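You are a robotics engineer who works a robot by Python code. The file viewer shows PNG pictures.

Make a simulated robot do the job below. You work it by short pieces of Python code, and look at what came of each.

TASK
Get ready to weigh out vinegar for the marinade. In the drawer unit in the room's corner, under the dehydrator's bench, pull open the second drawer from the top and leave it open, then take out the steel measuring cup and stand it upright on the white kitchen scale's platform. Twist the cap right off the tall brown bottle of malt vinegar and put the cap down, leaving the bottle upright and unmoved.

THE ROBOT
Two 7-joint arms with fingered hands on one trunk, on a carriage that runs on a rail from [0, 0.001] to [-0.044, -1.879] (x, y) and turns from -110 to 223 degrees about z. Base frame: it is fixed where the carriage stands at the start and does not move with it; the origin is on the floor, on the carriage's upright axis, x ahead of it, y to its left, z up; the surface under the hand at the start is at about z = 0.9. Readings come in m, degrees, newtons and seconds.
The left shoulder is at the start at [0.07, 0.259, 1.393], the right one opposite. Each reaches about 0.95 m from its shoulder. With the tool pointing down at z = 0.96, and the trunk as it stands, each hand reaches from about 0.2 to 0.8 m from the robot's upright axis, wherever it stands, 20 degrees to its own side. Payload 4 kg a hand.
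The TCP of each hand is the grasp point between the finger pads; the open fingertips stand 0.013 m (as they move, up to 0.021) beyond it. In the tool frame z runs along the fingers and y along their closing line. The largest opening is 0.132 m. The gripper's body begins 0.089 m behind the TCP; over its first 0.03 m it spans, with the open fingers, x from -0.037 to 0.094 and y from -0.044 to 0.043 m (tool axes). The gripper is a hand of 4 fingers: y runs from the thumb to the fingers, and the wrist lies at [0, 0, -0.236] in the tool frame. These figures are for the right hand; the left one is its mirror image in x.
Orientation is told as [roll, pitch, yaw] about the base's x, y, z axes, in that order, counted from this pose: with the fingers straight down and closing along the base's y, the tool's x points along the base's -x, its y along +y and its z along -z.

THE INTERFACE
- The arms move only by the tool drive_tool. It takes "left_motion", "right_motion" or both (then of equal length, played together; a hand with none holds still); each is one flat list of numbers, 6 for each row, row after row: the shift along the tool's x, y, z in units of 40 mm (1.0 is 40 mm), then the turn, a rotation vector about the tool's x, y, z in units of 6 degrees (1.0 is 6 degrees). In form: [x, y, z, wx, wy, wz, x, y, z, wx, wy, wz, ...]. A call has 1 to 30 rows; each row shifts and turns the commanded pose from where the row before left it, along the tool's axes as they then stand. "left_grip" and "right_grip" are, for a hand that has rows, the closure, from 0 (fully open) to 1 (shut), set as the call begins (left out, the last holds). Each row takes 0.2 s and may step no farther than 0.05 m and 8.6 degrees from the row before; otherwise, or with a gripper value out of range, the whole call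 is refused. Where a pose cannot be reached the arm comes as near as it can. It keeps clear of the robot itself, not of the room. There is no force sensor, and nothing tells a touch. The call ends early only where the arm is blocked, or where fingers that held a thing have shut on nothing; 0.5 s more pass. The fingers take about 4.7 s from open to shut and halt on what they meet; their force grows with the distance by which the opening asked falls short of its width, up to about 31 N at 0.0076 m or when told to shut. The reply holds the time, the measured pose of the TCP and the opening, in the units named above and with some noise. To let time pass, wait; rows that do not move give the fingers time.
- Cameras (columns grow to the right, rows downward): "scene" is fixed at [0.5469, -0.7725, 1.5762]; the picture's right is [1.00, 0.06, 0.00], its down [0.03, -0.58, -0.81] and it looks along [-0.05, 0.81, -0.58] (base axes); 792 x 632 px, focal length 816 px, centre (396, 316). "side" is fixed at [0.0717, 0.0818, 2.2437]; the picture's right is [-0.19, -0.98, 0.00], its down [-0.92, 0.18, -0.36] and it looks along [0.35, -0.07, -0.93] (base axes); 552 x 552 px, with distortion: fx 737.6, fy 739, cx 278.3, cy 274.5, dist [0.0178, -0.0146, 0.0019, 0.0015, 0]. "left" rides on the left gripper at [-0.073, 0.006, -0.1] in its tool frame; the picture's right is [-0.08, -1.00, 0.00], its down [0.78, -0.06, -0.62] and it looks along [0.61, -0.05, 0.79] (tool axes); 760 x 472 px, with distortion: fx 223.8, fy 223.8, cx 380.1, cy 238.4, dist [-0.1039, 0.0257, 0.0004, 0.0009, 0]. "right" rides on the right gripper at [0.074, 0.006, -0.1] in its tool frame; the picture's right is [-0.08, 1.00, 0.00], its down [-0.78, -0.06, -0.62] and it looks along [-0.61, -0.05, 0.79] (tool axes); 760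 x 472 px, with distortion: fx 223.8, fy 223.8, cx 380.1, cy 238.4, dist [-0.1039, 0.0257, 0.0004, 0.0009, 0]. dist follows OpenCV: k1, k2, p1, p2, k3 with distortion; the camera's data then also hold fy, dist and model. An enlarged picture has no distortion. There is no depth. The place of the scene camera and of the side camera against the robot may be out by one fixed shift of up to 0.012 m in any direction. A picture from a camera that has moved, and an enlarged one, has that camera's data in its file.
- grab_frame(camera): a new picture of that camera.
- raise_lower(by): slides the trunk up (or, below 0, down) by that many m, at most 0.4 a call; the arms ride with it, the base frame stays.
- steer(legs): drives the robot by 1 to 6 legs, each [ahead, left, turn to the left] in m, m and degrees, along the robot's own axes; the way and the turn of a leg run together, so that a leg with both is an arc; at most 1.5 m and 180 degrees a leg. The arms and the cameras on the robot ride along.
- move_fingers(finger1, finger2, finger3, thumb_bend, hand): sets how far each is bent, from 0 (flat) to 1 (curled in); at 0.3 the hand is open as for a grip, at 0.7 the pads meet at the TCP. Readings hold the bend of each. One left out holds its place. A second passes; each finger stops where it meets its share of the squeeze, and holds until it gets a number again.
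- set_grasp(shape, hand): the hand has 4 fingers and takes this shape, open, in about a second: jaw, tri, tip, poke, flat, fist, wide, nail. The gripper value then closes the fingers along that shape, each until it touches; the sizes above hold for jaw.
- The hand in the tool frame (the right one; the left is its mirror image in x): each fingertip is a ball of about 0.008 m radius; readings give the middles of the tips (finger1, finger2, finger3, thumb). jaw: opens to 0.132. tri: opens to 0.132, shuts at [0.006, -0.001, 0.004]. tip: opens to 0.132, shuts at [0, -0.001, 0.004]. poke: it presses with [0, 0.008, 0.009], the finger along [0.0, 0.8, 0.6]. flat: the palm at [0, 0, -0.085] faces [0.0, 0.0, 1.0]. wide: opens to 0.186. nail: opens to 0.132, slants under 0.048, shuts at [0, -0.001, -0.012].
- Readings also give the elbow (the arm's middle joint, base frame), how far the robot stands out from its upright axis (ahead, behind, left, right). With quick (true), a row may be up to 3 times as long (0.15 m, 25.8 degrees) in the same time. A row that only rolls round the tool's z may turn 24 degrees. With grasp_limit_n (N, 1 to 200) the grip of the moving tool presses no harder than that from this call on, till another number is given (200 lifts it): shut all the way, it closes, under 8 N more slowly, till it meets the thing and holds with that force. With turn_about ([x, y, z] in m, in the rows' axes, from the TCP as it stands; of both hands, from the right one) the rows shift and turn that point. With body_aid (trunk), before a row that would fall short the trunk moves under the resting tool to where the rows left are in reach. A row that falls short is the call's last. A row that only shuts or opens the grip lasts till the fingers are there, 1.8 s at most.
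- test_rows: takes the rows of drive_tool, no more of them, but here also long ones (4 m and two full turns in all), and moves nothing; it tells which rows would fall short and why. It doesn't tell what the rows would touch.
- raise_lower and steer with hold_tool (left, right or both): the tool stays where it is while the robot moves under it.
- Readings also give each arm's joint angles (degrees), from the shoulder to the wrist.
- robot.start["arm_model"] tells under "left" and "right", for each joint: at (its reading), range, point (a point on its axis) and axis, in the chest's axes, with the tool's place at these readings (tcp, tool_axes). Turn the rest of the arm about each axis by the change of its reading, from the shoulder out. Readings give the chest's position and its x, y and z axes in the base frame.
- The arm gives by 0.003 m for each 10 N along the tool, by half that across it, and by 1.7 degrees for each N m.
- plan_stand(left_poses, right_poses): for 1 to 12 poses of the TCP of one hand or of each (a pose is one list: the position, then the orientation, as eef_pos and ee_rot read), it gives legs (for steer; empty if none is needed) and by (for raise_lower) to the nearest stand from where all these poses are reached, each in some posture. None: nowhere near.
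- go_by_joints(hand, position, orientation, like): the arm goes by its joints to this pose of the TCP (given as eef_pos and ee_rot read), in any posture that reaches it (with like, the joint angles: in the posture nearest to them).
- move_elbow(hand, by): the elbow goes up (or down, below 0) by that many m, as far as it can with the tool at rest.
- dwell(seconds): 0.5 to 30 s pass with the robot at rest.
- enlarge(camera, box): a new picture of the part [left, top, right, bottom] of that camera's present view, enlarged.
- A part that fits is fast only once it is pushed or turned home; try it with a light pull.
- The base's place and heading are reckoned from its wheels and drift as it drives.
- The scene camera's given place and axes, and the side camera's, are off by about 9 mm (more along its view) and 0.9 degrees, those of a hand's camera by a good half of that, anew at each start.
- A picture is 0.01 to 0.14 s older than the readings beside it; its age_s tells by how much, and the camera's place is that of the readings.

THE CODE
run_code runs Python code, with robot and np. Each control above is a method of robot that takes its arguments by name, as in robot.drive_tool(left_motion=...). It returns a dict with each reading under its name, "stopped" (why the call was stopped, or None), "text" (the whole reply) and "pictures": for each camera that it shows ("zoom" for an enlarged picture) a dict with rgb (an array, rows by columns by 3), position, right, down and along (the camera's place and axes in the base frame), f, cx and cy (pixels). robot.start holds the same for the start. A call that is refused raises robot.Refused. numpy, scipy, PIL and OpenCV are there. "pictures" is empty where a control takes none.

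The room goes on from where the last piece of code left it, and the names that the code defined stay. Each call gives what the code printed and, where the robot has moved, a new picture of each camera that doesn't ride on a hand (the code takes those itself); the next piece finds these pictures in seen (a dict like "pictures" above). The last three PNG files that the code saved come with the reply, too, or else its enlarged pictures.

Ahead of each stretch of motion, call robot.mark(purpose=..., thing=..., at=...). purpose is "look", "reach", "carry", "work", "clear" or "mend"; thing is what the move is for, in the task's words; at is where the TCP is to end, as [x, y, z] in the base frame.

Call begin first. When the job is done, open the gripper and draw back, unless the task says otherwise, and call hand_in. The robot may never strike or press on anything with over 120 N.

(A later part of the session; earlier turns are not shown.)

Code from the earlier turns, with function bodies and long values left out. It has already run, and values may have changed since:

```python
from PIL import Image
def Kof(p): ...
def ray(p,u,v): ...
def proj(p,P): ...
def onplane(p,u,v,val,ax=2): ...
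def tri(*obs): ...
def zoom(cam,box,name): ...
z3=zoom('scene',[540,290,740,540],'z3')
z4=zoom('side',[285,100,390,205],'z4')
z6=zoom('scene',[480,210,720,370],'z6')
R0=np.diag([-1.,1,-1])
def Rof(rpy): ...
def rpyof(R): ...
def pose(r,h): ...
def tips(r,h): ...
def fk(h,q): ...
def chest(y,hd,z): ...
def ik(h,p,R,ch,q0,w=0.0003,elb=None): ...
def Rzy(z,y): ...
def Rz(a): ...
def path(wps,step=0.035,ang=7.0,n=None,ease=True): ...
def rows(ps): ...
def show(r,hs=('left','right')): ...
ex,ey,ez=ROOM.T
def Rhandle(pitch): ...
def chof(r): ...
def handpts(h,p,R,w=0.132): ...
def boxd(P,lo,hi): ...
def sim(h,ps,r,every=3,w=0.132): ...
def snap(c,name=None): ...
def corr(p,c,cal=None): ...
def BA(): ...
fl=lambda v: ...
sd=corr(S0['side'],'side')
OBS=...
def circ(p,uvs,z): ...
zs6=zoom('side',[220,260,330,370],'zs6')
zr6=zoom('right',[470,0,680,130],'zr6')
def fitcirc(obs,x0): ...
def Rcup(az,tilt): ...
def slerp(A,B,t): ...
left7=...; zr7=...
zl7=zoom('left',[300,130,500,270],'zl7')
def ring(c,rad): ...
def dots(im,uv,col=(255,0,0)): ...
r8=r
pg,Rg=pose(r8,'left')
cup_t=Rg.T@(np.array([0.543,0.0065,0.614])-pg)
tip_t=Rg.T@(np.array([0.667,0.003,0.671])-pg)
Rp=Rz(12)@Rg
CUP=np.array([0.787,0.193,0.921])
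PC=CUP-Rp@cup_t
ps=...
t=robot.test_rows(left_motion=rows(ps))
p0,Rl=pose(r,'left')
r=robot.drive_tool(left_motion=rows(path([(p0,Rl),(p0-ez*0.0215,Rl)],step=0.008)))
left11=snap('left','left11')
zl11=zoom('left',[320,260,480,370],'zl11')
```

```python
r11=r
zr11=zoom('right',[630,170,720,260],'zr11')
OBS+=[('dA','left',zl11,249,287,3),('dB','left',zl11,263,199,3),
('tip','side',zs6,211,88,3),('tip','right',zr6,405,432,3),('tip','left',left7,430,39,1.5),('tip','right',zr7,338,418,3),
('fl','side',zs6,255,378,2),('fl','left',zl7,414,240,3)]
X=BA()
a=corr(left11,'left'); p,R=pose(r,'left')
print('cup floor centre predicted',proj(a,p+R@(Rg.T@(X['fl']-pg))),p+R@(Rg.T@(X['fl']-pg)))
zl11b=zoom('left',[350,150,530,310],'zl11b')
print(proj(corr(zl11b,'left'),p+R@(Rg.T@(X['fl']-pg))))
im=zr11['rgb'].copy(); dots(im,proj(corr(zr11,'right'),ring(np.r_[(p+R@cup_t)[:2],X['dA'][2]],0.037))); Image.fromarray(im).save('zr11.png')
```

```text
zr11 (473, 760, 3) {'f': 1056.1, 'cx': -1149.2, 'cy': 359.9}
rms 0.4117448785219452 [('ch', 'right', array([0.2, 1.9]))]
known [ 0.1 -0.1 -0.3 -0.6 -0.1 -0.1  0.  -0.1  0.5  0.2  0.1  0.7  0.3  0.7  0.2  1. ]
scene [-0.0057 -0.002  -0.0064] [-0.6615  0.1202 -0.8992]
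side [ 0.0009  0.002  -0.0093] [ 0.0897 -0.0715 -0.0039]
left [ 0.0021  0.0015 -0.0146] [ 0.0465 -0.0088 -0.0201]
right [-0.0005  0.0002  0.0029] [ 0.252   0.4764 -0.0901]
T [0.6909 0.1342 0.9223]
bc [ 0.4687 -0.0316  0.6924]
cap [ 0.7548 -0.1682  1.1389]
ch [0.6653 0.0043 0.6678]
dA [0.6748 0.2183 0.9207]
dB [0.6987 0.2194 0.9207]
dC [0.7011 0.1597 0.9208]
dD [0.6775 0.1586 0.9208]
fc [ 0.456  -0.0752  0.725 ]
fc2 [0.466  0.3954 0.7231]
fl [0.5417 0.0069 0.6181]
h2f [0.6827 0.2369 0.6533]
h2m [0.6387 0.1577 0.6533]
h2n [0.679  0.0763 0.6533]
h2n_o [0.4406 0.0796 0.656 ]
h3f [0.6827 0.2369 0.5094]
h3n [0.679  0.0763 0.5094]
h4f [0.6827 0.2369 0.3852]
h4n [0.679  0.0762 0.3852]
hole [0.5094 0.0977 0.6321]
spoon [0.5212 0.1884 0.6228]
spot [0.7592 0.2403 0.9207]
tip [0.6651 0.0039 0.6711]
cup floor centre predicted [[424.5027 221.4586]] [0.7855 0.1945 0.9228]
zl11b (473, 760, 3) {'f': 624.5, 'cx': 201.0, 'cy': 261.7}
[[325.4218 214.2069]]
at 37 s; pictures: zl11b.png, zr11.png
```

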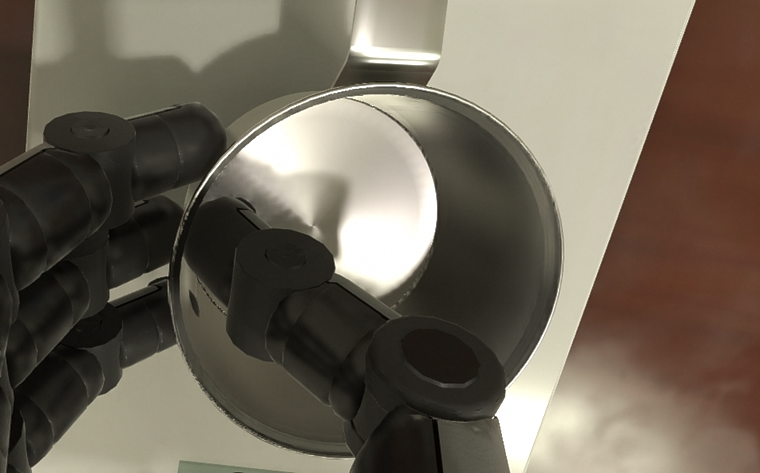

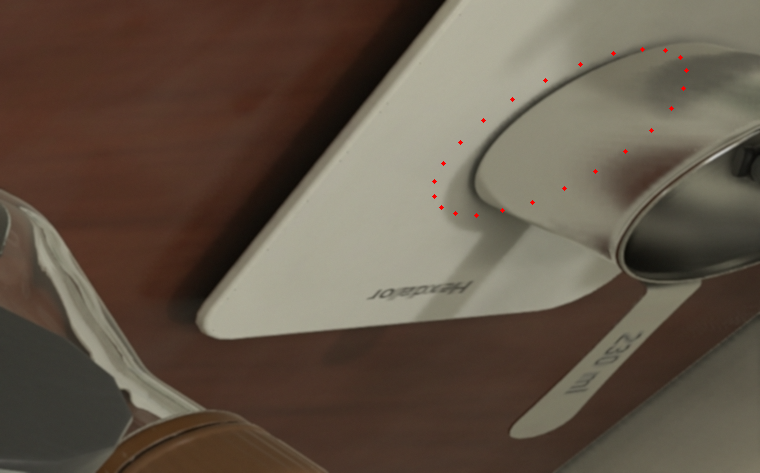

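```python
p0,Rl=pose(r,'left')
r=robot.drive_tool(left_motion=rows([(p0,Rl),(p0-ez*0.0015,Rl)])); show(r,['left'])
left12=snap('left','left12')
robot.mark(purpose='clear',thing='steel measuring cup',at=fl(p0+ez*0.06))
r=robot.drive_tool(left_motion=[0]*6,left_grip=0.8); show(r,['left'])
left13=snap('left','left13'); zr13=zoom('right',[630,170,720,260],'zr13')
```

```text
t 37.7 stopped None base [-0.0078, -0.2482, 0.1] chest [-0.0061, -0.2502, 1.324] out [0.839, 0.219, 0.532, 1.842]
left [0.7823, 0.2322, 0.957] [-0.2, -20.1, 6.9] w 0.0001 bend [0.73, 0.7, 0.72, 0.71] 
   q [57.4, 27.1, -34.4, 49.1, 39.1, -76.4, 102.0] elbow [0.3685, 0.1655, 1.1619]
t 39.2 stopped None base [-0.0078, -0.2482, 0.1] chest [-0.0062, -0.2503, 1.324] out [0.839, 0.219, 0.544, 1.842]
left [0.7822, 0.2321, 0.9574] [-0.2, -20.2, 6.9] w 0.0257 bend [0.62, 0.62, 0.62, 0.62] 
   q [57.4, 27.1, -34.4, 49.1, 39.1, -76.4, 102.0] elbow [0.3685, 0.1655, 1.1619]
zr13 (473, 760, 3) {'f': 1056.1, 'cx': -1149.2, 'cy': 359.9}
at 39 s; pictures: scene, side, left12.png, left13.png, zr13.png
```

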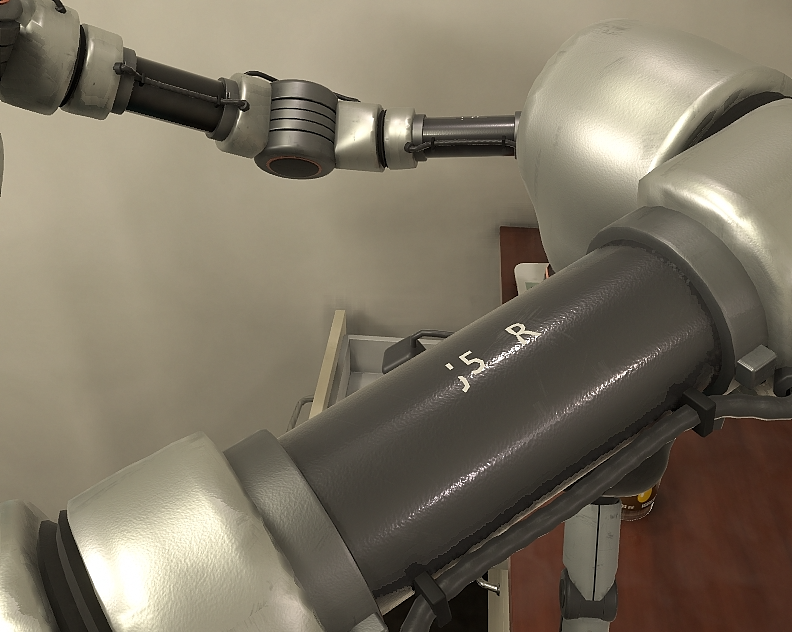

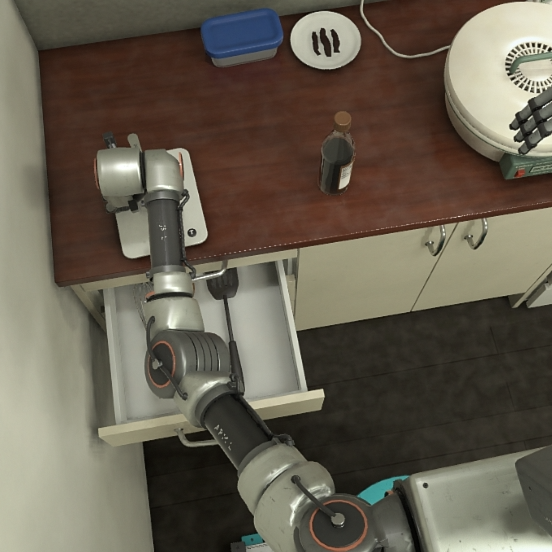

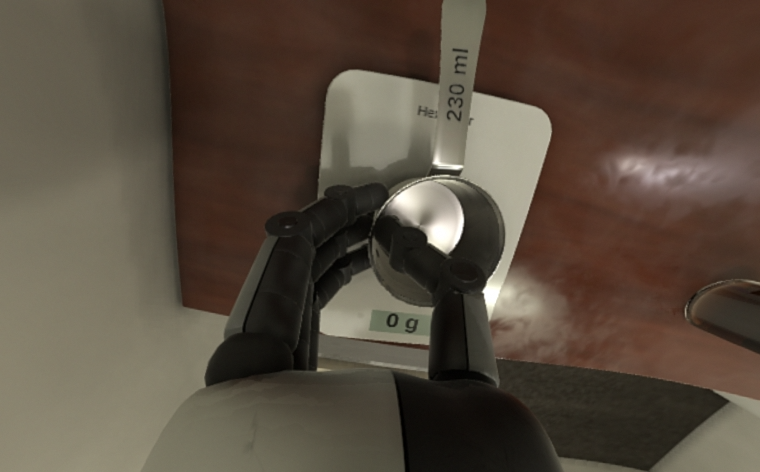

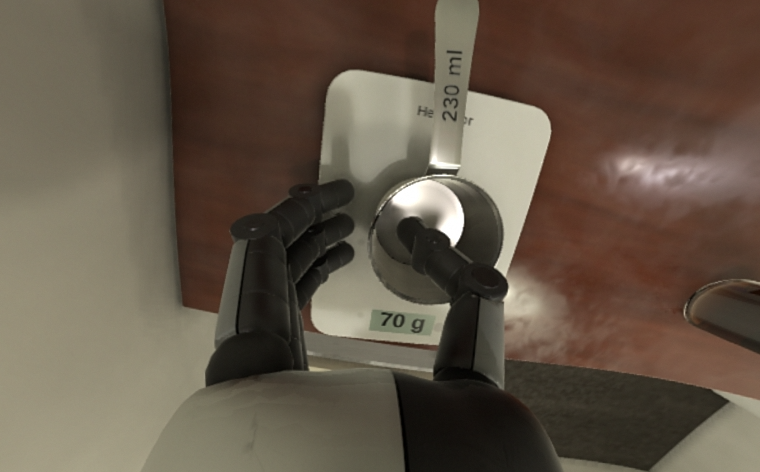

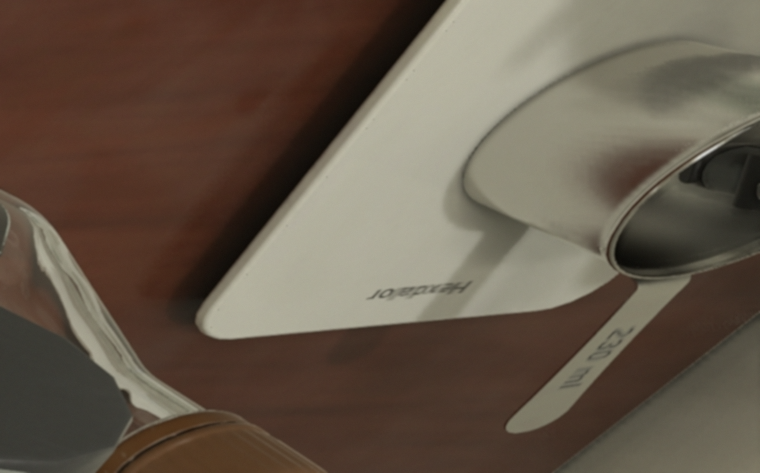

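```python
def axdist(p,u,v,B):
    o,d=ray(p,u,v); n=np.array([-d[1],d[0]]); n/=np.linalg.norm(n); t=((B[:2]-o[:2])@d[:2])/(d[:2]@d[:2])
    return round(float((o[:2]-B[:2])@n),4), round(float(o[2]+t*d[2]),3)
B=X['cap'].copy(); a=corr(z3,'scene'); b=corr(z4,'side'); c=corr(z6,'scene')
print([axdist(a,*uv,B) for uv in[(284,510),(443,548),(328,305),(505,335),(419,163),(491,175)]])
print([axdist(b,*uv,B) for uv in[(171,420),(338,450),(189,245),(371,260),(254,110),(348,122)]])
print([axdist(c,*uv,B) for uv in[(552,445),(669,460)]])
print('cap lower edge',onplane(c,600,511,B[1]-0.0158,1),'top edge',onplane(c,610,461,B[1]-0.015,1))
def Rside(az): 
    f=np.array([np.cos(np.radians(az)),np.sin(np.radians(az)),0]); return Rzy(f,np.cross(ez,f))
for az in(-10,-20,-32):
    Rb=Rside(az); GB=np.r_[B[:2],0.99]+Rb[:,2]*0.0
    p0,Rl=pose(r,'left')
    ps=path([(p0,Rl),(p0+[-0.008,0,0.05],Rl),(np.array([0.70,0.08,1.04]),slerp(Rl,Rb,0.5)),(GB-Rb[:,2]*0.095,Rb)])
    print('az',az); sim('left',ps,r,every=3,w=0.11)
    print(robot.test_rows(left_motion=rows(ps))['text'][:120])
    q=r['left_joint angles']
    for p,R in ps: q,e,pts=ik('left',p,R,chof(r),q)
    for hd in(5,10,15,22): q,e,pts=ik('left',p,R,chest(-0.25,hd,1.324),q)
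    print(' after turn',q.round(0),e)
    for k in(0.06,0.03,0): q,e,pts=ik('left',GB-Rb[:,2]*k,R,chest(-0.25,22,1.324),q)
    print(' at bottle',q.round(0),e,pts[3])
q=r['right_joint angles']; ch=chest(-0.25,22,1.324)
pr=ch[0]+ch[1]@fk('right',q)[0]; Rr=ch[1]@R0; print(pr)
for p,R in path([(pr,Rr),(np.r_[B[:2],1.19],Rz(-20)@R0),(np.r_[B[:2],1.135],Rz(-20)@R0)]):
    q,e,pts=ik('right',p,R,ch,q); print(p,q.round(0),round(e,4),pts[3])
```

```text
[(0.0314, 0.901), (-0.035, 0.908), (0.0325, 1.021), (-0.0342, 1.031), (0.012, 1.1), (-0.0136, 1.102)]
[(0.0327, 0.906), (-0.0336, 0.9), (0.0325, 1.037), (-0.0327, 1.044), (0.0153, 1.127), (-0.0166, 1.128)]
[(0.015, 1.129), (-0.0158, 1.133)]
cap lower edge [ 0.7511 -0.184   1.1223] top edge [ 0.7505 -0.1832  1.139 ]
az -10
0 [0.7822 0.2321 0.9574] [ 58.  27. -34.  49.  39. -76. 102.] elb [0.3647 0.164  1.1633] err 0.0000 bench 0.028
3 [0.7678 0.2275 1.015 ] [ 53.  32. -30.  67.  39. -83. 106.] elb [0.3379 0.1962 1.1498] err 0.0000 bench 0.083
6 [0.7239 0.1461 1.0359] [ 32.  35. -24. 100.  28. -75. 118.] elb [0.2558 0.2135 1.0752] err 0.0000 bench 0.095
9 [0.692  0.0491 1.0391] [ 19.  28. -25. 112.   6. -61. 125.] elb [0.1995 0.1734 1.0158] err 0.0000 bench 0.096
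12 [ 0.6708 -0.05    1.0239] [  9.  14. -27. 108. -20. -41. 128.] elb [0.1483 0.0888 0.9682] err 0.0000 bench 0.082
15 [ 0.6616 -0.139   0.9952] [  1.  -9. -16.  93. -45. -10. 126.] elb [ 0.1004 -0.0574  0.9582] err 0.0000 bench 0.058
16 [ 0.6612 -0.1517  0.99  ] [  0. -14. -13.  90. -47.  -4. 123.] elb [ 0.0966 -0.0859  0.9643] err 0.0000 bench 0.054
every row is in reach
left fingertips at the last pose, as now bent (base frame): [[0.671, -0.133, 1.012], [0.672, -0.13
 after turn [  9. -23. -28.  71. -37.  -0. 112.] 0.00047532145876680277
 at bottle [ 45.  -8. -63.  61. 127.  24.  -2.] 8.71500336848066e-05 [0.239  0.0464 1.0753]
az -20
0 [0.7822 0.2321 0.9574] [ 58.  27. -34.  49.  39. -76. 102.] elb [0.3647 0.164  1.1633] err 0.0000 bench 0.028
3 [0.7686 0.2286 1.0142] [ 53.  32. -30.  66.  39. -83. 105.] elb [0.3405 0.1951 1.1528] err 0.0000 bench 0.082
6 [0.7266 0.153  1.0352] [ 33.  36. -22.  98.  33. -74. 114.] elb [0.2579 0.219  1.0815] err 0.0000 bench 0.093
9 [0.6948 0.0592 1.0395] [ 19.  30. -22. 112.  17. -60. 118.] elb [0.199  0.1889 1.0244] err 0.0000 bench 0.094
12 [ 0.6747 -0.0371  1.024 ] [  9.  18. -24. 110.  -1. -38. 115.] elb [0.1487 0.1156 0.9753] err 0.0000 bench 0.081
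15 [ 0.6659 -0.1234  0.9951] [  4.   4. -23.  99. -13. -13. 108.] elb [0.1172 0.0252 0.9542] err 0.0000 bench 0.058
16 [ 0.6655 -0.1357  0.99  ] [  3.   2. -22.  96. -14.  -9. 107.] elb [0.1154 0.0123 0.9537] err 0.0000 bench 0.054
every row is in reach
left fingertips at the last pose, as now bent (base frame): [[0.679, -0.118, 1.012], [0.679, -0.11
 after turn [ 18.  -8. -42.  76.  -9.  -4. 105.] 2.6901080424097967e-06
 at bottle [ 32. -20. -37.  47.  -4.   6.  99.] 7.6303535145481e-06 [ 0.2024 -0.0435  1.0449]
az -32
0 [0.7822 0.2321 0.9574] [ 58.  27. -34.  49.  39. -76. 102.] elb [0.3647 0.164  1.1633] err 0.0000 bench 0.028
3 [0.7677 0.2279 1.015 ] [ 53.  32. -30.  66.  40. -83. 105.] elb [0.3383 0.1973 1.1517] err 0.0000 bench 0.082
6 [0.724  0.1496 1.0358] [ 32.  37. -21.  98.  38. -73. 110.] elb [0.253  0.2239 1.0819] err 0.0000 bench 0.092
9 [0.6941 0.0526 1.0387] [ 18.  32. -19. 111.  28. -55. 108.] elb [0.1927 0.1978 1.027 ] err 0.0000 bench 0.091
12 [ 0.678  -0.0477  1.0166] [ 10.  23. -23. 109.  21. -29.  98.] elb [0.1514 0.1448 0.9861] err 0.0000 bench 0.074
15 [ 0.6742 -0.1179  0.99  ] [ 10.  19. -31.  99.  22.  -7.  90.] elb [0.1522 0.1181 0.9769] err 0.0000 bench 0.054
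every row is in reach
left fingertips at the last pose, as now bent (base frame): [[0.69, -0.104, 1.012], [0.691, -0.104
 after turn [ 32.   7. -59.  78.  32.  -1.  88.] 5.493215448773103e-06
 at bottle [ 45.  -6. -69.  51.  40.  11.  90.] 1.0847696427824112e-05 [0.2374 0.054  1.0744]
[ 0.6631 -0.2449  1.2176]
[ 0.6631 -0.2449  1.2176] [100.  37. -85.  72. -86. 102. 126.] 0.0 [ 0.5199 -0.5354  1.3802]
[ 0.6729 -0.2368  1.2175] [100.  35. -86.  69. -86. 102. 127.] 0.0 [ 0.5218 -0.5236  1.3813]
[ 0.6901 -0.2224  1.2168] [100.  32. -86.  63. -87. 102. 129.] 0.0 [ 0.5244 -0.5015  1.3829]
[ 0.7104 -0.2053  1.2148] [100.  28. -87.  55. -87. 101. 131.] 0.0 [ 0.5258 -0.4733  1.3843]
[ 0.7274 -0.1911  1.2115] [100.  24. -87.  47. -88. 101. 134.] 0.0 [ 0.5254 -0.447   1.3845]
[ 0.7406 -0.18    1.2069] [ 99.  20. -88.  40. -89. 100. 137.] 0.0 [ 0.5236 -0.4243  1.3835]
[ 0.7498 -0.1724  1.201 ] [ 99.  18. -88.  35. -89. 100. 141.] 0.0 [ 0.5217 -0.4073  1.3814]
[ 0.7543 -0.1686  1.1936] [ 98.  16. -88.  33. -89.  99. 146.] 0.0 [ 0.5208 -0.399   1.3779]
[ 0.7548 -0.1682  1.1717] [ 97.  17. -88.  34. -89.  97. 149.] 0.0 [ 0.5229 -0.4023  1.3665]
[ 0.7548 -0.1682  1.1478] [ 95.  18. -89.  36. -90.  95. 150.] 0.0 [ 0.5247 -0.4059  1.354 ]
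[ 0.7548 -0.1682  1.135 ] [ 94.  18. -89.  36. -90.  94. 150.] 0.0 [ 0.5254 -0.4072  1.3473]
at 39 s; pictures: scene, side
```

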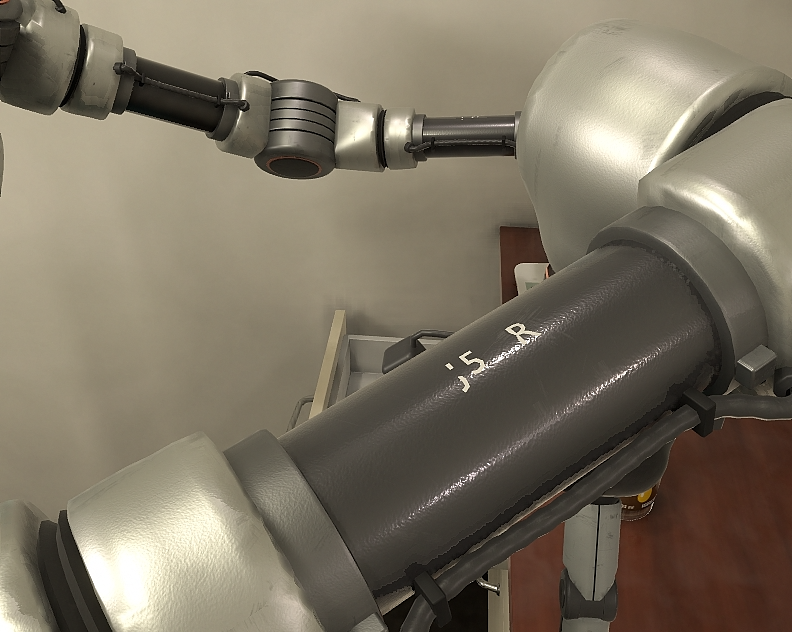

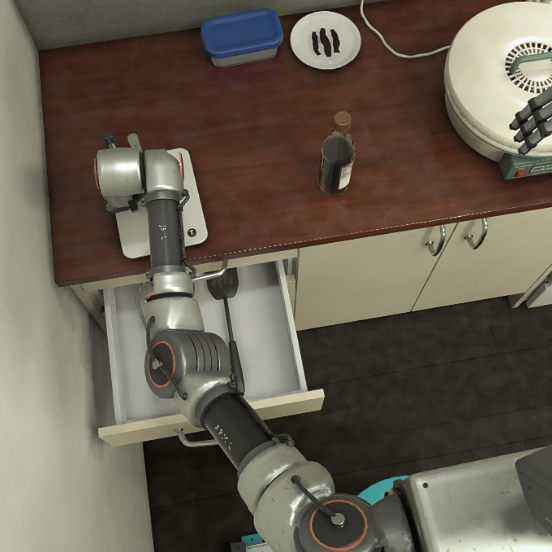

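```python
def Rside(az,pitch=0):
    f=np.array([np.cos(np.radians(az)),np.sin(np.radians(az)),0]); return Rzy(f*np.cos(np.radians(pitch))-ez*np.sin(np.radians(pitch)),np.cross(ez,f))
B=np.array([0.7553,-0.1686,1.139])
Rb=Rside(-25,12); GB=np.r_[B[:2],0.98]
p0,Rl=pose(r,'left')
ps=path([(p0,Rl),(p0+[-0.008,0,0.05],Rl),(np.array([0.70,0.08,1.04]),slerp(Rl,Rb,0.5)),(GB-Rb[:,2]*0.095,Rb)])
q0=r['left_joint angles']
for p,R in ps: q0,e,pts=ik('left',p,R,chof(r),q0)
print(q0.round(0))
for y,hd in[(-0.2,20),(-0.17,18),(-0.17,22),(-0.14,15),(-0.2,26),(-0.25,30)]:
    q=q0
    for k in(.25,.5,.75,1): q,e,pts=ik('left',ps[-1][0],Rb,chest(-0.25+k*(y+0.25),hd*k,1.324),q)
    ch=chest(y,hd,1.324)
    for k in(0.06,0.03,0,-0.005): q,e,pts=ik('left',GB-Rb[:,2]*k,Rb,ch,q)
    print(y,hd,'L',q.round(0),round(e,4),pts[3])
    q=r['right_joint angles']; pr=ch[0]+ch[1]@fk('right',q)[0]; Rr=ch[1]@R0
    for p,R in path([(pr,Rr),(np.r_[B[:2],1.18],Rz(-35)@R0)]): q,e,pts=ik('right',p,R,ch,q)
    print('     R',pr,q.round(0),round(e,4))
    q,e,pts=ik('right',np.r_[B[:2],1.135],R,ch,q); print('       ',q.round(0),round(e,4))
    for p,R in path([(np.r_[B[:2],1.17],R),(np.array([0.71,-0.3,1.1]),R),(np.array([0.71,-0.3,0.915]),R)]): q,e,pts=ik('right',p,R,ch,q)
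    print('       ',q.round(0),round(e,4))
print('dehydrator',onplane(sd,445,80,1.0),onplane(sd,455,125,0.92),onplane(sd,503,178,0.9))
```

```text
[ 10.  14. -30. 105.   1. -29. 107.]
-0.2 20 L [ 35. -19. -45.  52.   5. -12.  98.] 0.0 [0.223  0.0109 1.0532]
     R [ 0.6641 -0.2183  1.2176] [ 97.  21. -88.  40. -89.  98. 164.] 0.0
        [ 94.  22. -89.  42. -90.  94. 165.] 0.0
        [ 75.  42. -92.  63. -95.  74. 167.] 0.0
-0.17 18 L [ 33. -22. -41.  51.  -1. -12.  99.] 0.0 [0.2247 0.0149 1.0526]
     R [ 0.6637 -0.2116  1.2176] [ 97.  22. -88.  41. -89.  98. 162.] 0.0
        [ 94.  23. -89.  43. -90.  94. 163.] 0.0
        [ 75.  42. -92.  63. -94.  74. 164.] 0.0
-0.17 22 L [ 38. -23. -50.  38. -25.  -3. 132.] 0.0008 [0.2324 0.0261 1.0748]
     R [ 0.665  -0.1649  1.2176] [ 97.  30. -88.  48. -89.  98. 166.] 0.0
        [ 94.  31. -89.  50. -90.  94. 167.] 0.0
        [ 75.  49. -93.  68. -94.  73. 166.] 0.0
-0.14 15 L [ 31. -23. -37.  51. -11. -11. 104.] 0.0 [0.228  0.0234 1.0503]
     R [ 0.6613 -0.2165  1.2176] [ 97.  21. -88.  39. -89.  98. 159.] 0.0
        [ 94.  22. -89.  42. -90.  94. 160.] 0.0
        [ 75.  41. -92.  60. -94.  74. 160.] 0.0
-0.2 26 L [ 42. -23. -58.  38.  -5.  -2. 120.] 0.0021 [0.2279 0.0148 1.0862]
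     R [ 0.6623 -0.1483  1.2176] [ 97.  33. -88.  51. -89.  99. 169.] 0.0
        [ 94.  34. -89.  53. -90.  95. 170.] 0.0
        [  82.   52. -106.   70.  -87.   67.  170.] 0.0
-0.25 30 L [ 46. -22. -63.  39.  28.  -3.  93.] 0.0 [ 0.2232 -0.0086  1.1003]
     R [ 0.6559 -0.1519  1.2176] [ 97.  33. -88.  50. -89.  98. 172.] 0.0
        [ 101.   33. -106.   52.  -77.   88.  172.] 0.0001
        [ 101.   44. -143.   73.  -64.   51.  171.] 0.0
dehydrator [ 0.8869 -0.4223  1.    ] [ 0.8269 -0.4444  0.92  ] [ 0.6965 -0.5137  0.9   ]
at 39 s; pictures: none, as the robot has not moved
```

```python
Rb=Rside(-26,15); GB=np.r_[B[:2],0.98]
p0,Rl=pose(r,'left')
ps=path([(p0,Rl),(p0+[-0.008,0,0.055],Rl),(np.array([0.70,0.08,1.045]),slerp(Rl,Rb,0.5)),(np.array([0.668,-0.03,1.025]),slerp(Rl,Rb,0.85)),(GB-Rb[:,2]*0.10,Rb)])
def botd(P):
    rad=np.interp(P[:,2],[0.9,1.04,1.10,1.14],[0.034,0.034,0.017,0.017]); return np.hypot(np.maximum(np.linalg.norm(P[:,:2]-B[:2],axis=1)-rad,0),np.maximum(P[:,2]-1.14,0)).min()
print('bottle clearance',min(botd(handpts('left',p,R,0.105)) for p,R in ps))
t=robot.test_rows(left_motion=rows(ps)); print(t['text'][:100])
if 'every row' in t['text']:
    robot.mark(purpose='reach',thing='bottle of malt vinegar (to hold it)',at=fl(GB))
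    r=robot.drive_tool(left_motion=rows(ps),left_grip=0.22,grasp_limit_n=200); show(r,['left'])
    left14=snap('left'); r14=r
    if r['stopped'] is None:
        v=Rz(-10)@np.array([0.0014,0.058,0])
        r=robot.steer(legs=[[float(v[0]),float(v[1]),20]],hold_tool='left'); show(r); print(r['text'][-200:])
    left15=snap('left','left15'); right15=snap('right','right15'); r15=r
```

```text
bottle clearance 0.06336546162867406
every row is in reach
left fingertips at the last pose, as now bent (base frame): [[0.688, -0.113, 1
t 42.7 stopped None base [-0.0078, -0.2482, 0.1] chest [-0.0061, -0.2502, 1.3238] out [0.724, 0.218, 0.463, 1.842]
left [0.6702, -0.1257, 1.0058] [0.9, -74.8, -26.6] w 0.1026 bend [0.39, 0.39, 0.39, 0.39] 
   q [11.8, 16.6, -31.5, 107.3, 3.1, -34.6, 107.7] elbow [0.1627, 0.1034, 0.9761]
t 46.4 stopped None base [-0.0032, -0.195, 20.1] chest [-0.0044, -0.1924, 1.3224] out [0.718, 0.814, 0.419, 1.808]
left [0.6681, -0.122, 1.0048] [0.3, -74.8, -25.4] w 0.1026 bend [0.39, 0.39, 0.39, 0.39] 
   q [24.1, -5.1, -49.0, 86.2, 3.7, -31.5, 101.6] elbow [0.1501, 0.0837, 0.9958]
right [0.6649, -0.2061, 1.217] [0.0, 0.0, 20.4] w 0.132 bend [0.3, 0.3, 0.3, 0.3] 
   q [99.8, 37.2, -85.3, 72.2, -85.7, 102.5, 125.8] elbow [0.5128, -0.491, 1.3787]
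: [-0.0032, -0.195, 20.1]
stands out: [0.718, 0.814, 0.419, 1.808]
chest position: [-0.0044, -0.1924, 1.3224]
chest axes: [[0.9377, 0.3475, -0.0002], [-0.3475, 0.9377, 0.0002], [0.0002, -0.0001, 1.0]]
at 46 s; pictures: scene, side, left15.png, right15.png
```

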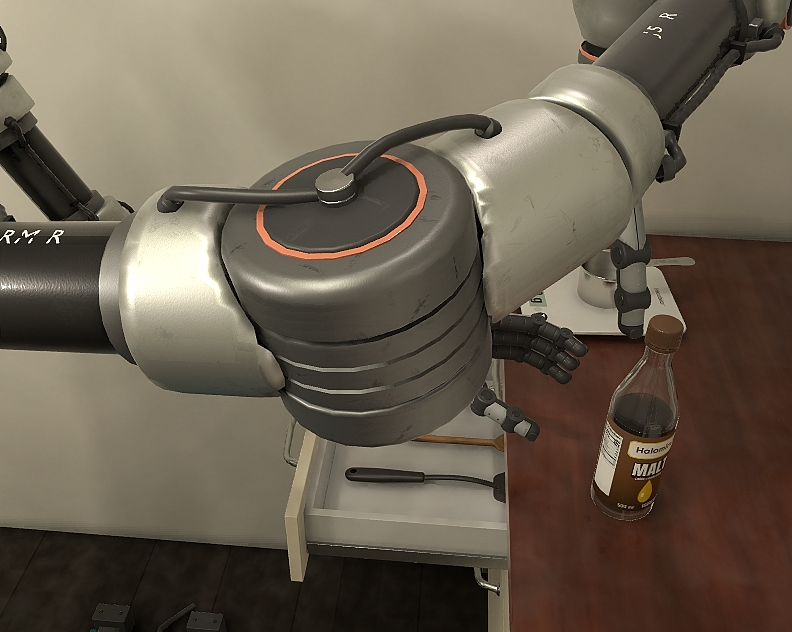

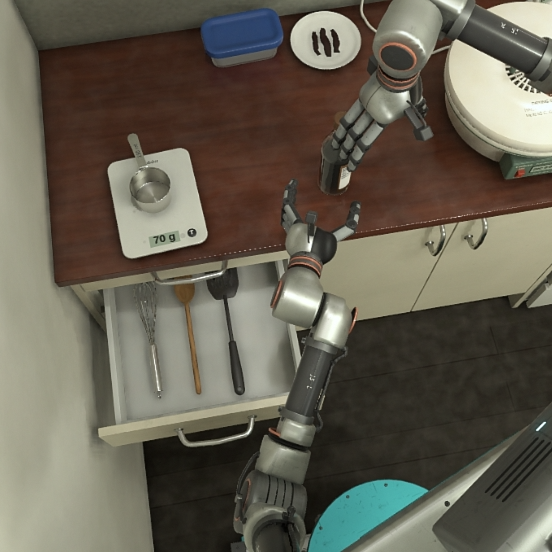

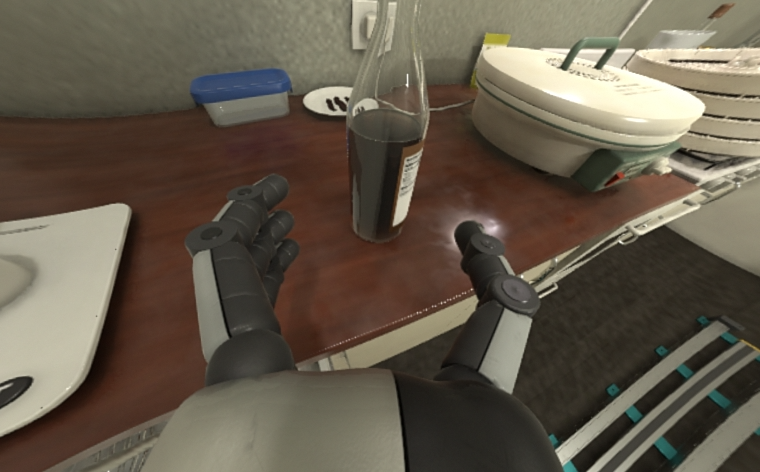

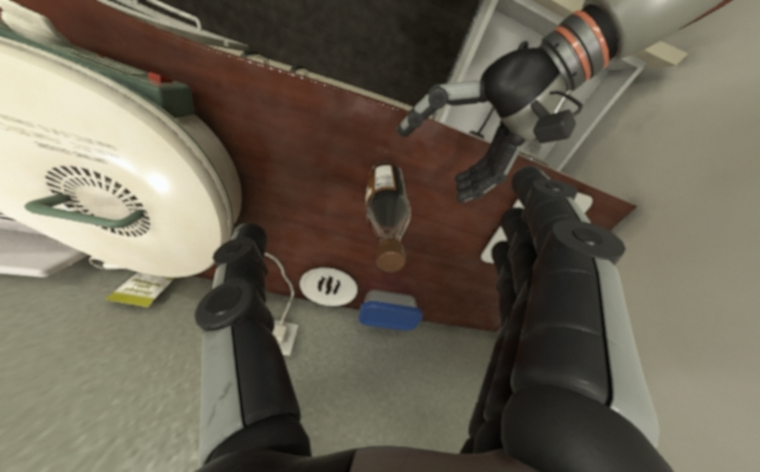

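```python
zl15=zoom('left',[300,60,470,260],'zl15'); zr15=zoom('right',[330,150,450,290],'zr15')
for z,c,n in[(zl15,'left','zl15'),(zr15,'right','zr15')]:
    a=corr(z,c); im=z['rgb'].copy()
    for h,rad in[(0.902,0.033),(1.02,0.033),(1.138,0.0155)]: dots(im,proj(a,ring(np.r_[B[:2],h],rad)))
    Image.fromarray(im).save(n+'.png')
zc15=zoom('scene',[470,260,710,530],'zc15'); a=corr(zc15,'scene'); im=zc15['rgb'].copy()
dots(im,proj(a,np.r_[tips(r,'left'),tips(r,'right')]),(0,255,0)); Image.fromarray(im).save('zc15.png')
```

```text
zl15 (473, 760, 3) {'f': 492.6, 'cx': 368.6, 'cy': 424.3}
zr15 (473, 760, 3) {'f': 739.2, 'cx': 346.3, 'cy': 299.7}
zc15 (632, 792, 3) {'f': 1909.0, 'cx': -58.1, 'cy': 131.1}
at 46 s; pictures: zl15.png, zr15.png, zc15.png
```

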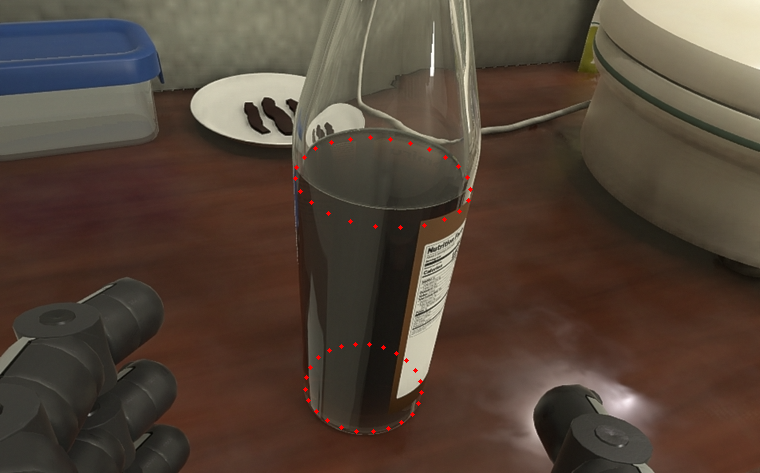

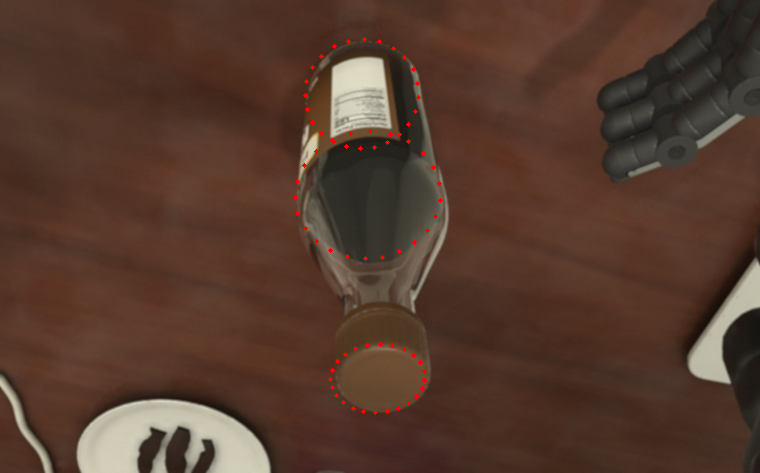

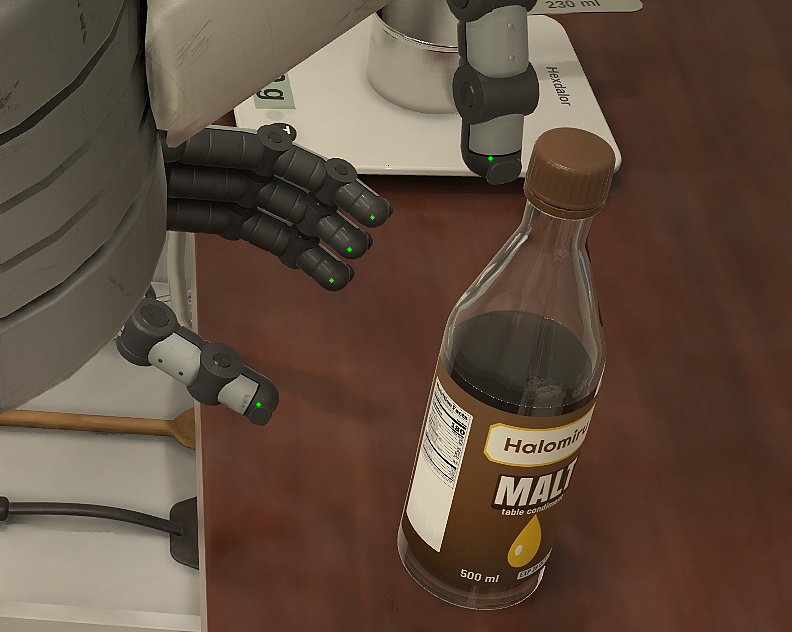

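```python
B=np.array([0.7552,-0.1680,1.139]); GB=np.r_[B[:2],0.98]-Rb[:,2]*0.001
Rcap=Rz(-36)@R0
wl=[pose(r,'left'),(GB-Rb[:,2]*0.05,Rb),(GB,Rb)]
wr=[pose(r,'right'),(np.r_[B[:2]-[0.012,0.005],1.2],Rz(-22)@R0),(np.r_[B[:2],1.172],Rcap)]
n=max(len(path(wl,step=0.02)),len(path(wr)))-1
pl=path(wl,n=n); pr=path(wr,n=n)
t=robot.test_rows(left_motion=rows(pl),right_motion=rows(pr)); print(n,t['text'][:300])
if 'every row' in t['text'] and 'short' not in t['text']:
    robot.mark(purpose='reach',thing='bottle of malt vinegar (left hand holds it, right hand goes to its cap)',at=fl(GB))
    r=robot.drive_tool(left_motion=rows(pl),right_motion=rows(pr),right_grip=0.58); show(r)
    left16=snap('left','left16')
    if r['stopped'] is None and np.linalg.norm(np.array(r['left_eef_pos'])-GB)<0.004:
        r=robot.drive_tool(left_motion=[0]*6,left_grip=1.0); show(r,['left']); print(r['left_fingertips'])
    r17=r; zr17=zoom('right',[290,130,470,290],'zr17'); zc17=zoom('scene',[520,240,760,530],'zc17')
```

```text
10 every row is in reach
left fingertips at the last pose, as now bent (base frame): [[0.791, -0.119, 1.002], [0.784, -0.116, 0.98], [0.779, -0.113, 0.957], [0.731, -0.223, 0.98]]
right fingertips at the last pose, as now bent (base frame): [[0.78, -0.095, 1.167], [0.798, -0.109, 1.167], [0.817, -0.122
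t 49.5 stopped None base [-0.0032, -0.1949, 20.1] chest [-0.0047, -0.1923, 1.3225] out [0.794, 0.814, 0.419, 1.808]
left [0.7538, -0.1677, 0.981] [0.3, -74.9, -26.4] w 0.1026 bend [0.39, 0.39, 0.39, 0.39] 
   q [41.5, -12.1, -62.6, 51.2, -10.7, -11.7, 133.4] elbow [0.2393, 0.0664, 1.0653]
right [0.7533, -0.1671, 1.171] [-0.1, 0.1, -35.8] w 0.0537 bend [0.54, 0.54, 0.54, 0.53] 
   q [96.5, 23.4, -87.9, 42.6, -89.5, 97.6, 165.5] elbow [0.5228, -0.4003, 1.3648]
t 52.3 stopped None base [-0.0032, -0.195, 20.1] chest [-0.0045, -0.1924, 1.3225] out [0.794, 0.814, 0.419, 1.808]
left [0.7541, -0.168, 0.9806] [0.5, -74.7, -26.5] w 0.0568 bend [0.53, 0.53, 0.53, 0.52] 
   q [41.5, -12.2, -62.6, 51.1, -10.7, -11.8, 133.3] elbow [0.2389, 0.0641, 1.0673]
[[-0.0226, 0.0361, 0.0053], [0.0001, 0.037, 0.0049], [0.0228, 0.0357, 0.0056], [0.0001, -0.0383, 0.0032]]
zr17 (473, 760, 3) {'f': 638.1, 'cx': 380.9, 'cy': 322.2}
zc17 (632, 792, 3) {'f': 1777.3, 'cx': -71.0, 'cy': 165.6}
at 52 s; pictures: scene, side, left16.png, zr17.png, zc17.png
```

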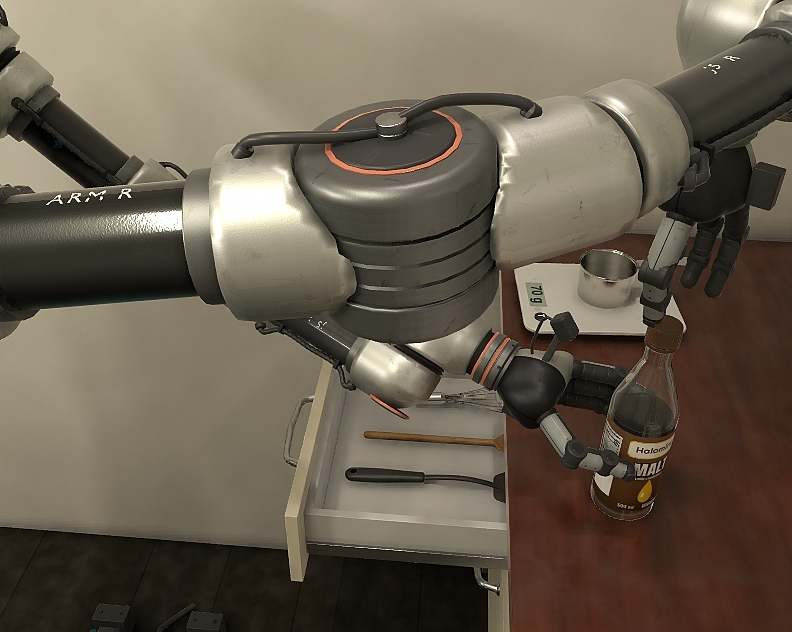

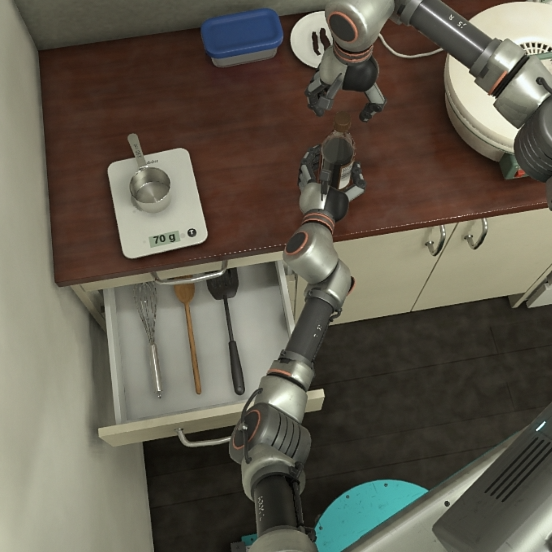

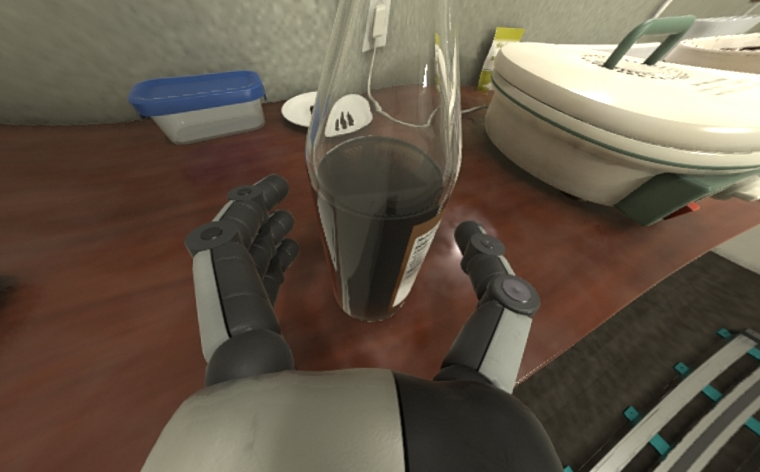

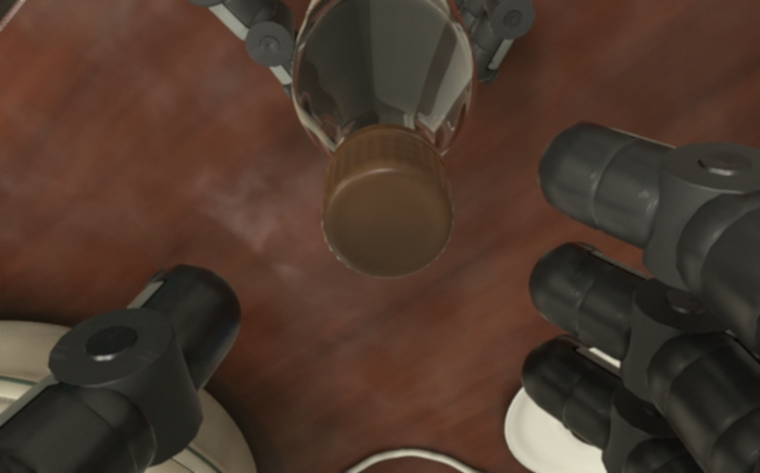

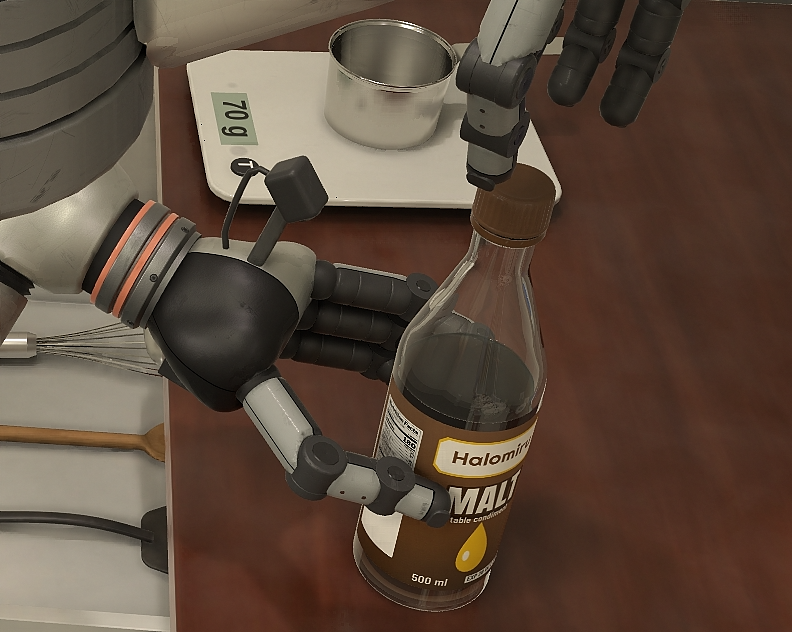

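```python
a=corr(zr17,'right')
C1=onplane(a,388,221,1.138); C2=tri((a,388,221),(corr(zr15,'right'),382,379),(corr(z6,'scene'),615,429),(corr(z4,'side'),302,96)); print(C1,C2)
print(circ(a,[(323,221),(452,221),(388,276),(388,169)],1.138))
print('tips',proj(a,tips(r,'right')))
CAP=np.r_[(C1[:2]+C2[0][:2])/2,1.1355]
if np.linalg.norm(CAP[:2]-B[:2])<0.004:
    robot.mark(purpose='reach',thing='cap of the malt vinegar bottle',at=fl(CAP))
    r=robot.drive_tool(right_motion=rows(path([pose(r,'right'),(CAP,Rcap)],step=0.014)),right_grip=0.64); show(r)
    zr18=zoom('right',[290,160,470,320],'zr18')
    if r['stopped'] is None and np.linalg.norm(np.array(r['right_eef_pos'])-CAP)<0.003:
        r=robot.drive_tool(right_motion=[0]*6,right_grip=1.0,grasp_limit_n=200); show(r); print(r['right_fingertips'])
    r19=r; zr19=zoom('right',[290,160,470,320],'zr19'); zc19=zoom('scene',[590,270,740,400],'zc19')
```

```text
[ 0.755  -0.1673  1.138 ] (array([ 0.7549, -0.1676,  1.1384]), [0.0004, 0.0005, 0.0002, 0.0007])
(array([ 0.7558, -0.1682]), np.float64(0.01447793289046595))
tips [[575.7914 160.0455]
 [565.5548 274.0537]
 [551.7304 362.9665]
 [193.1422 300.2059]]
t 53.7 stopped None base [-0.0032, -0.195, 20.1] chest [-0.0044, -0.1924, 1.3225] out [0.795, 0.814, 0.419, 1.808]
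left [0.7542, -0.1679, 0.9806] [0.5, -74.7, -26.5] w 0.0568 bend [0.53, 0.53, 0.53, 0.52] 
   q [41.6, -12.1, -62.8, 51.1, -10.5, -11.9, 133.4] elbow [0.2398, 0.0643, 1.0641]
right [0.7562, -0.168, 1.1351] [-0.1, -0.1, -35.7] w 0.0458 bend [0.56, 0.56, 0.56, 0.56] 
   q [93.6, 24.0, -88.3, 43.5, -90.1, 94.6, 165.6] elbow [0.5246, -0.4051, 1.3449]
zr18 (473, 760, 3) {'f': 641.1, 'cx': 380.5, 'cy': 231.4}
t 56.0 stopped None base [-0.0032, -0.195, 20.1] chest [-0.0045, -0.1923, 1.3225] out [0.784, 0.814, 0.419, 1.808]
left [0.7559, -0.1663, 0.9809] [-0.5, -74.6, -25.5] w 0.0568 bend [0.53, 0.53, 0.53, 0.52] 
   q [41.7, -12.1, -62.9, 51.0, -10.2, -11.8, 133.5] elbow [0.2398, 0.0643, 1.0641]
right [0.7559, -0.168, 1.135] [0.0, -0.1, -35.7] w 0.0158 bend [0.73, 0.61, 0.75, 0.63] 
   q [93.6, 24.2, -88.3, 43.8, -90.1, 94.5, 165.8] elbow [0.523, -0.4049, 1.3469]
[[0.0227, 0.0015, 0.0024], [-0.0003, 0.0232, 0.0058], [-0.0228, -0.0031, 0.0006], [-0.0001, -0.0195, 0.0036]]
zr19 (473, 760, 3) {'f': 641.1, 'cx': 380.5, 'cy': 231.4}
zc19 (632, 792, 3) {'f': 3964.8, 'cx': -911.8, 'cy': 223.6}
at 56 s; pictures: scene, side, zr18.png, zr19.png, zc19.png
```

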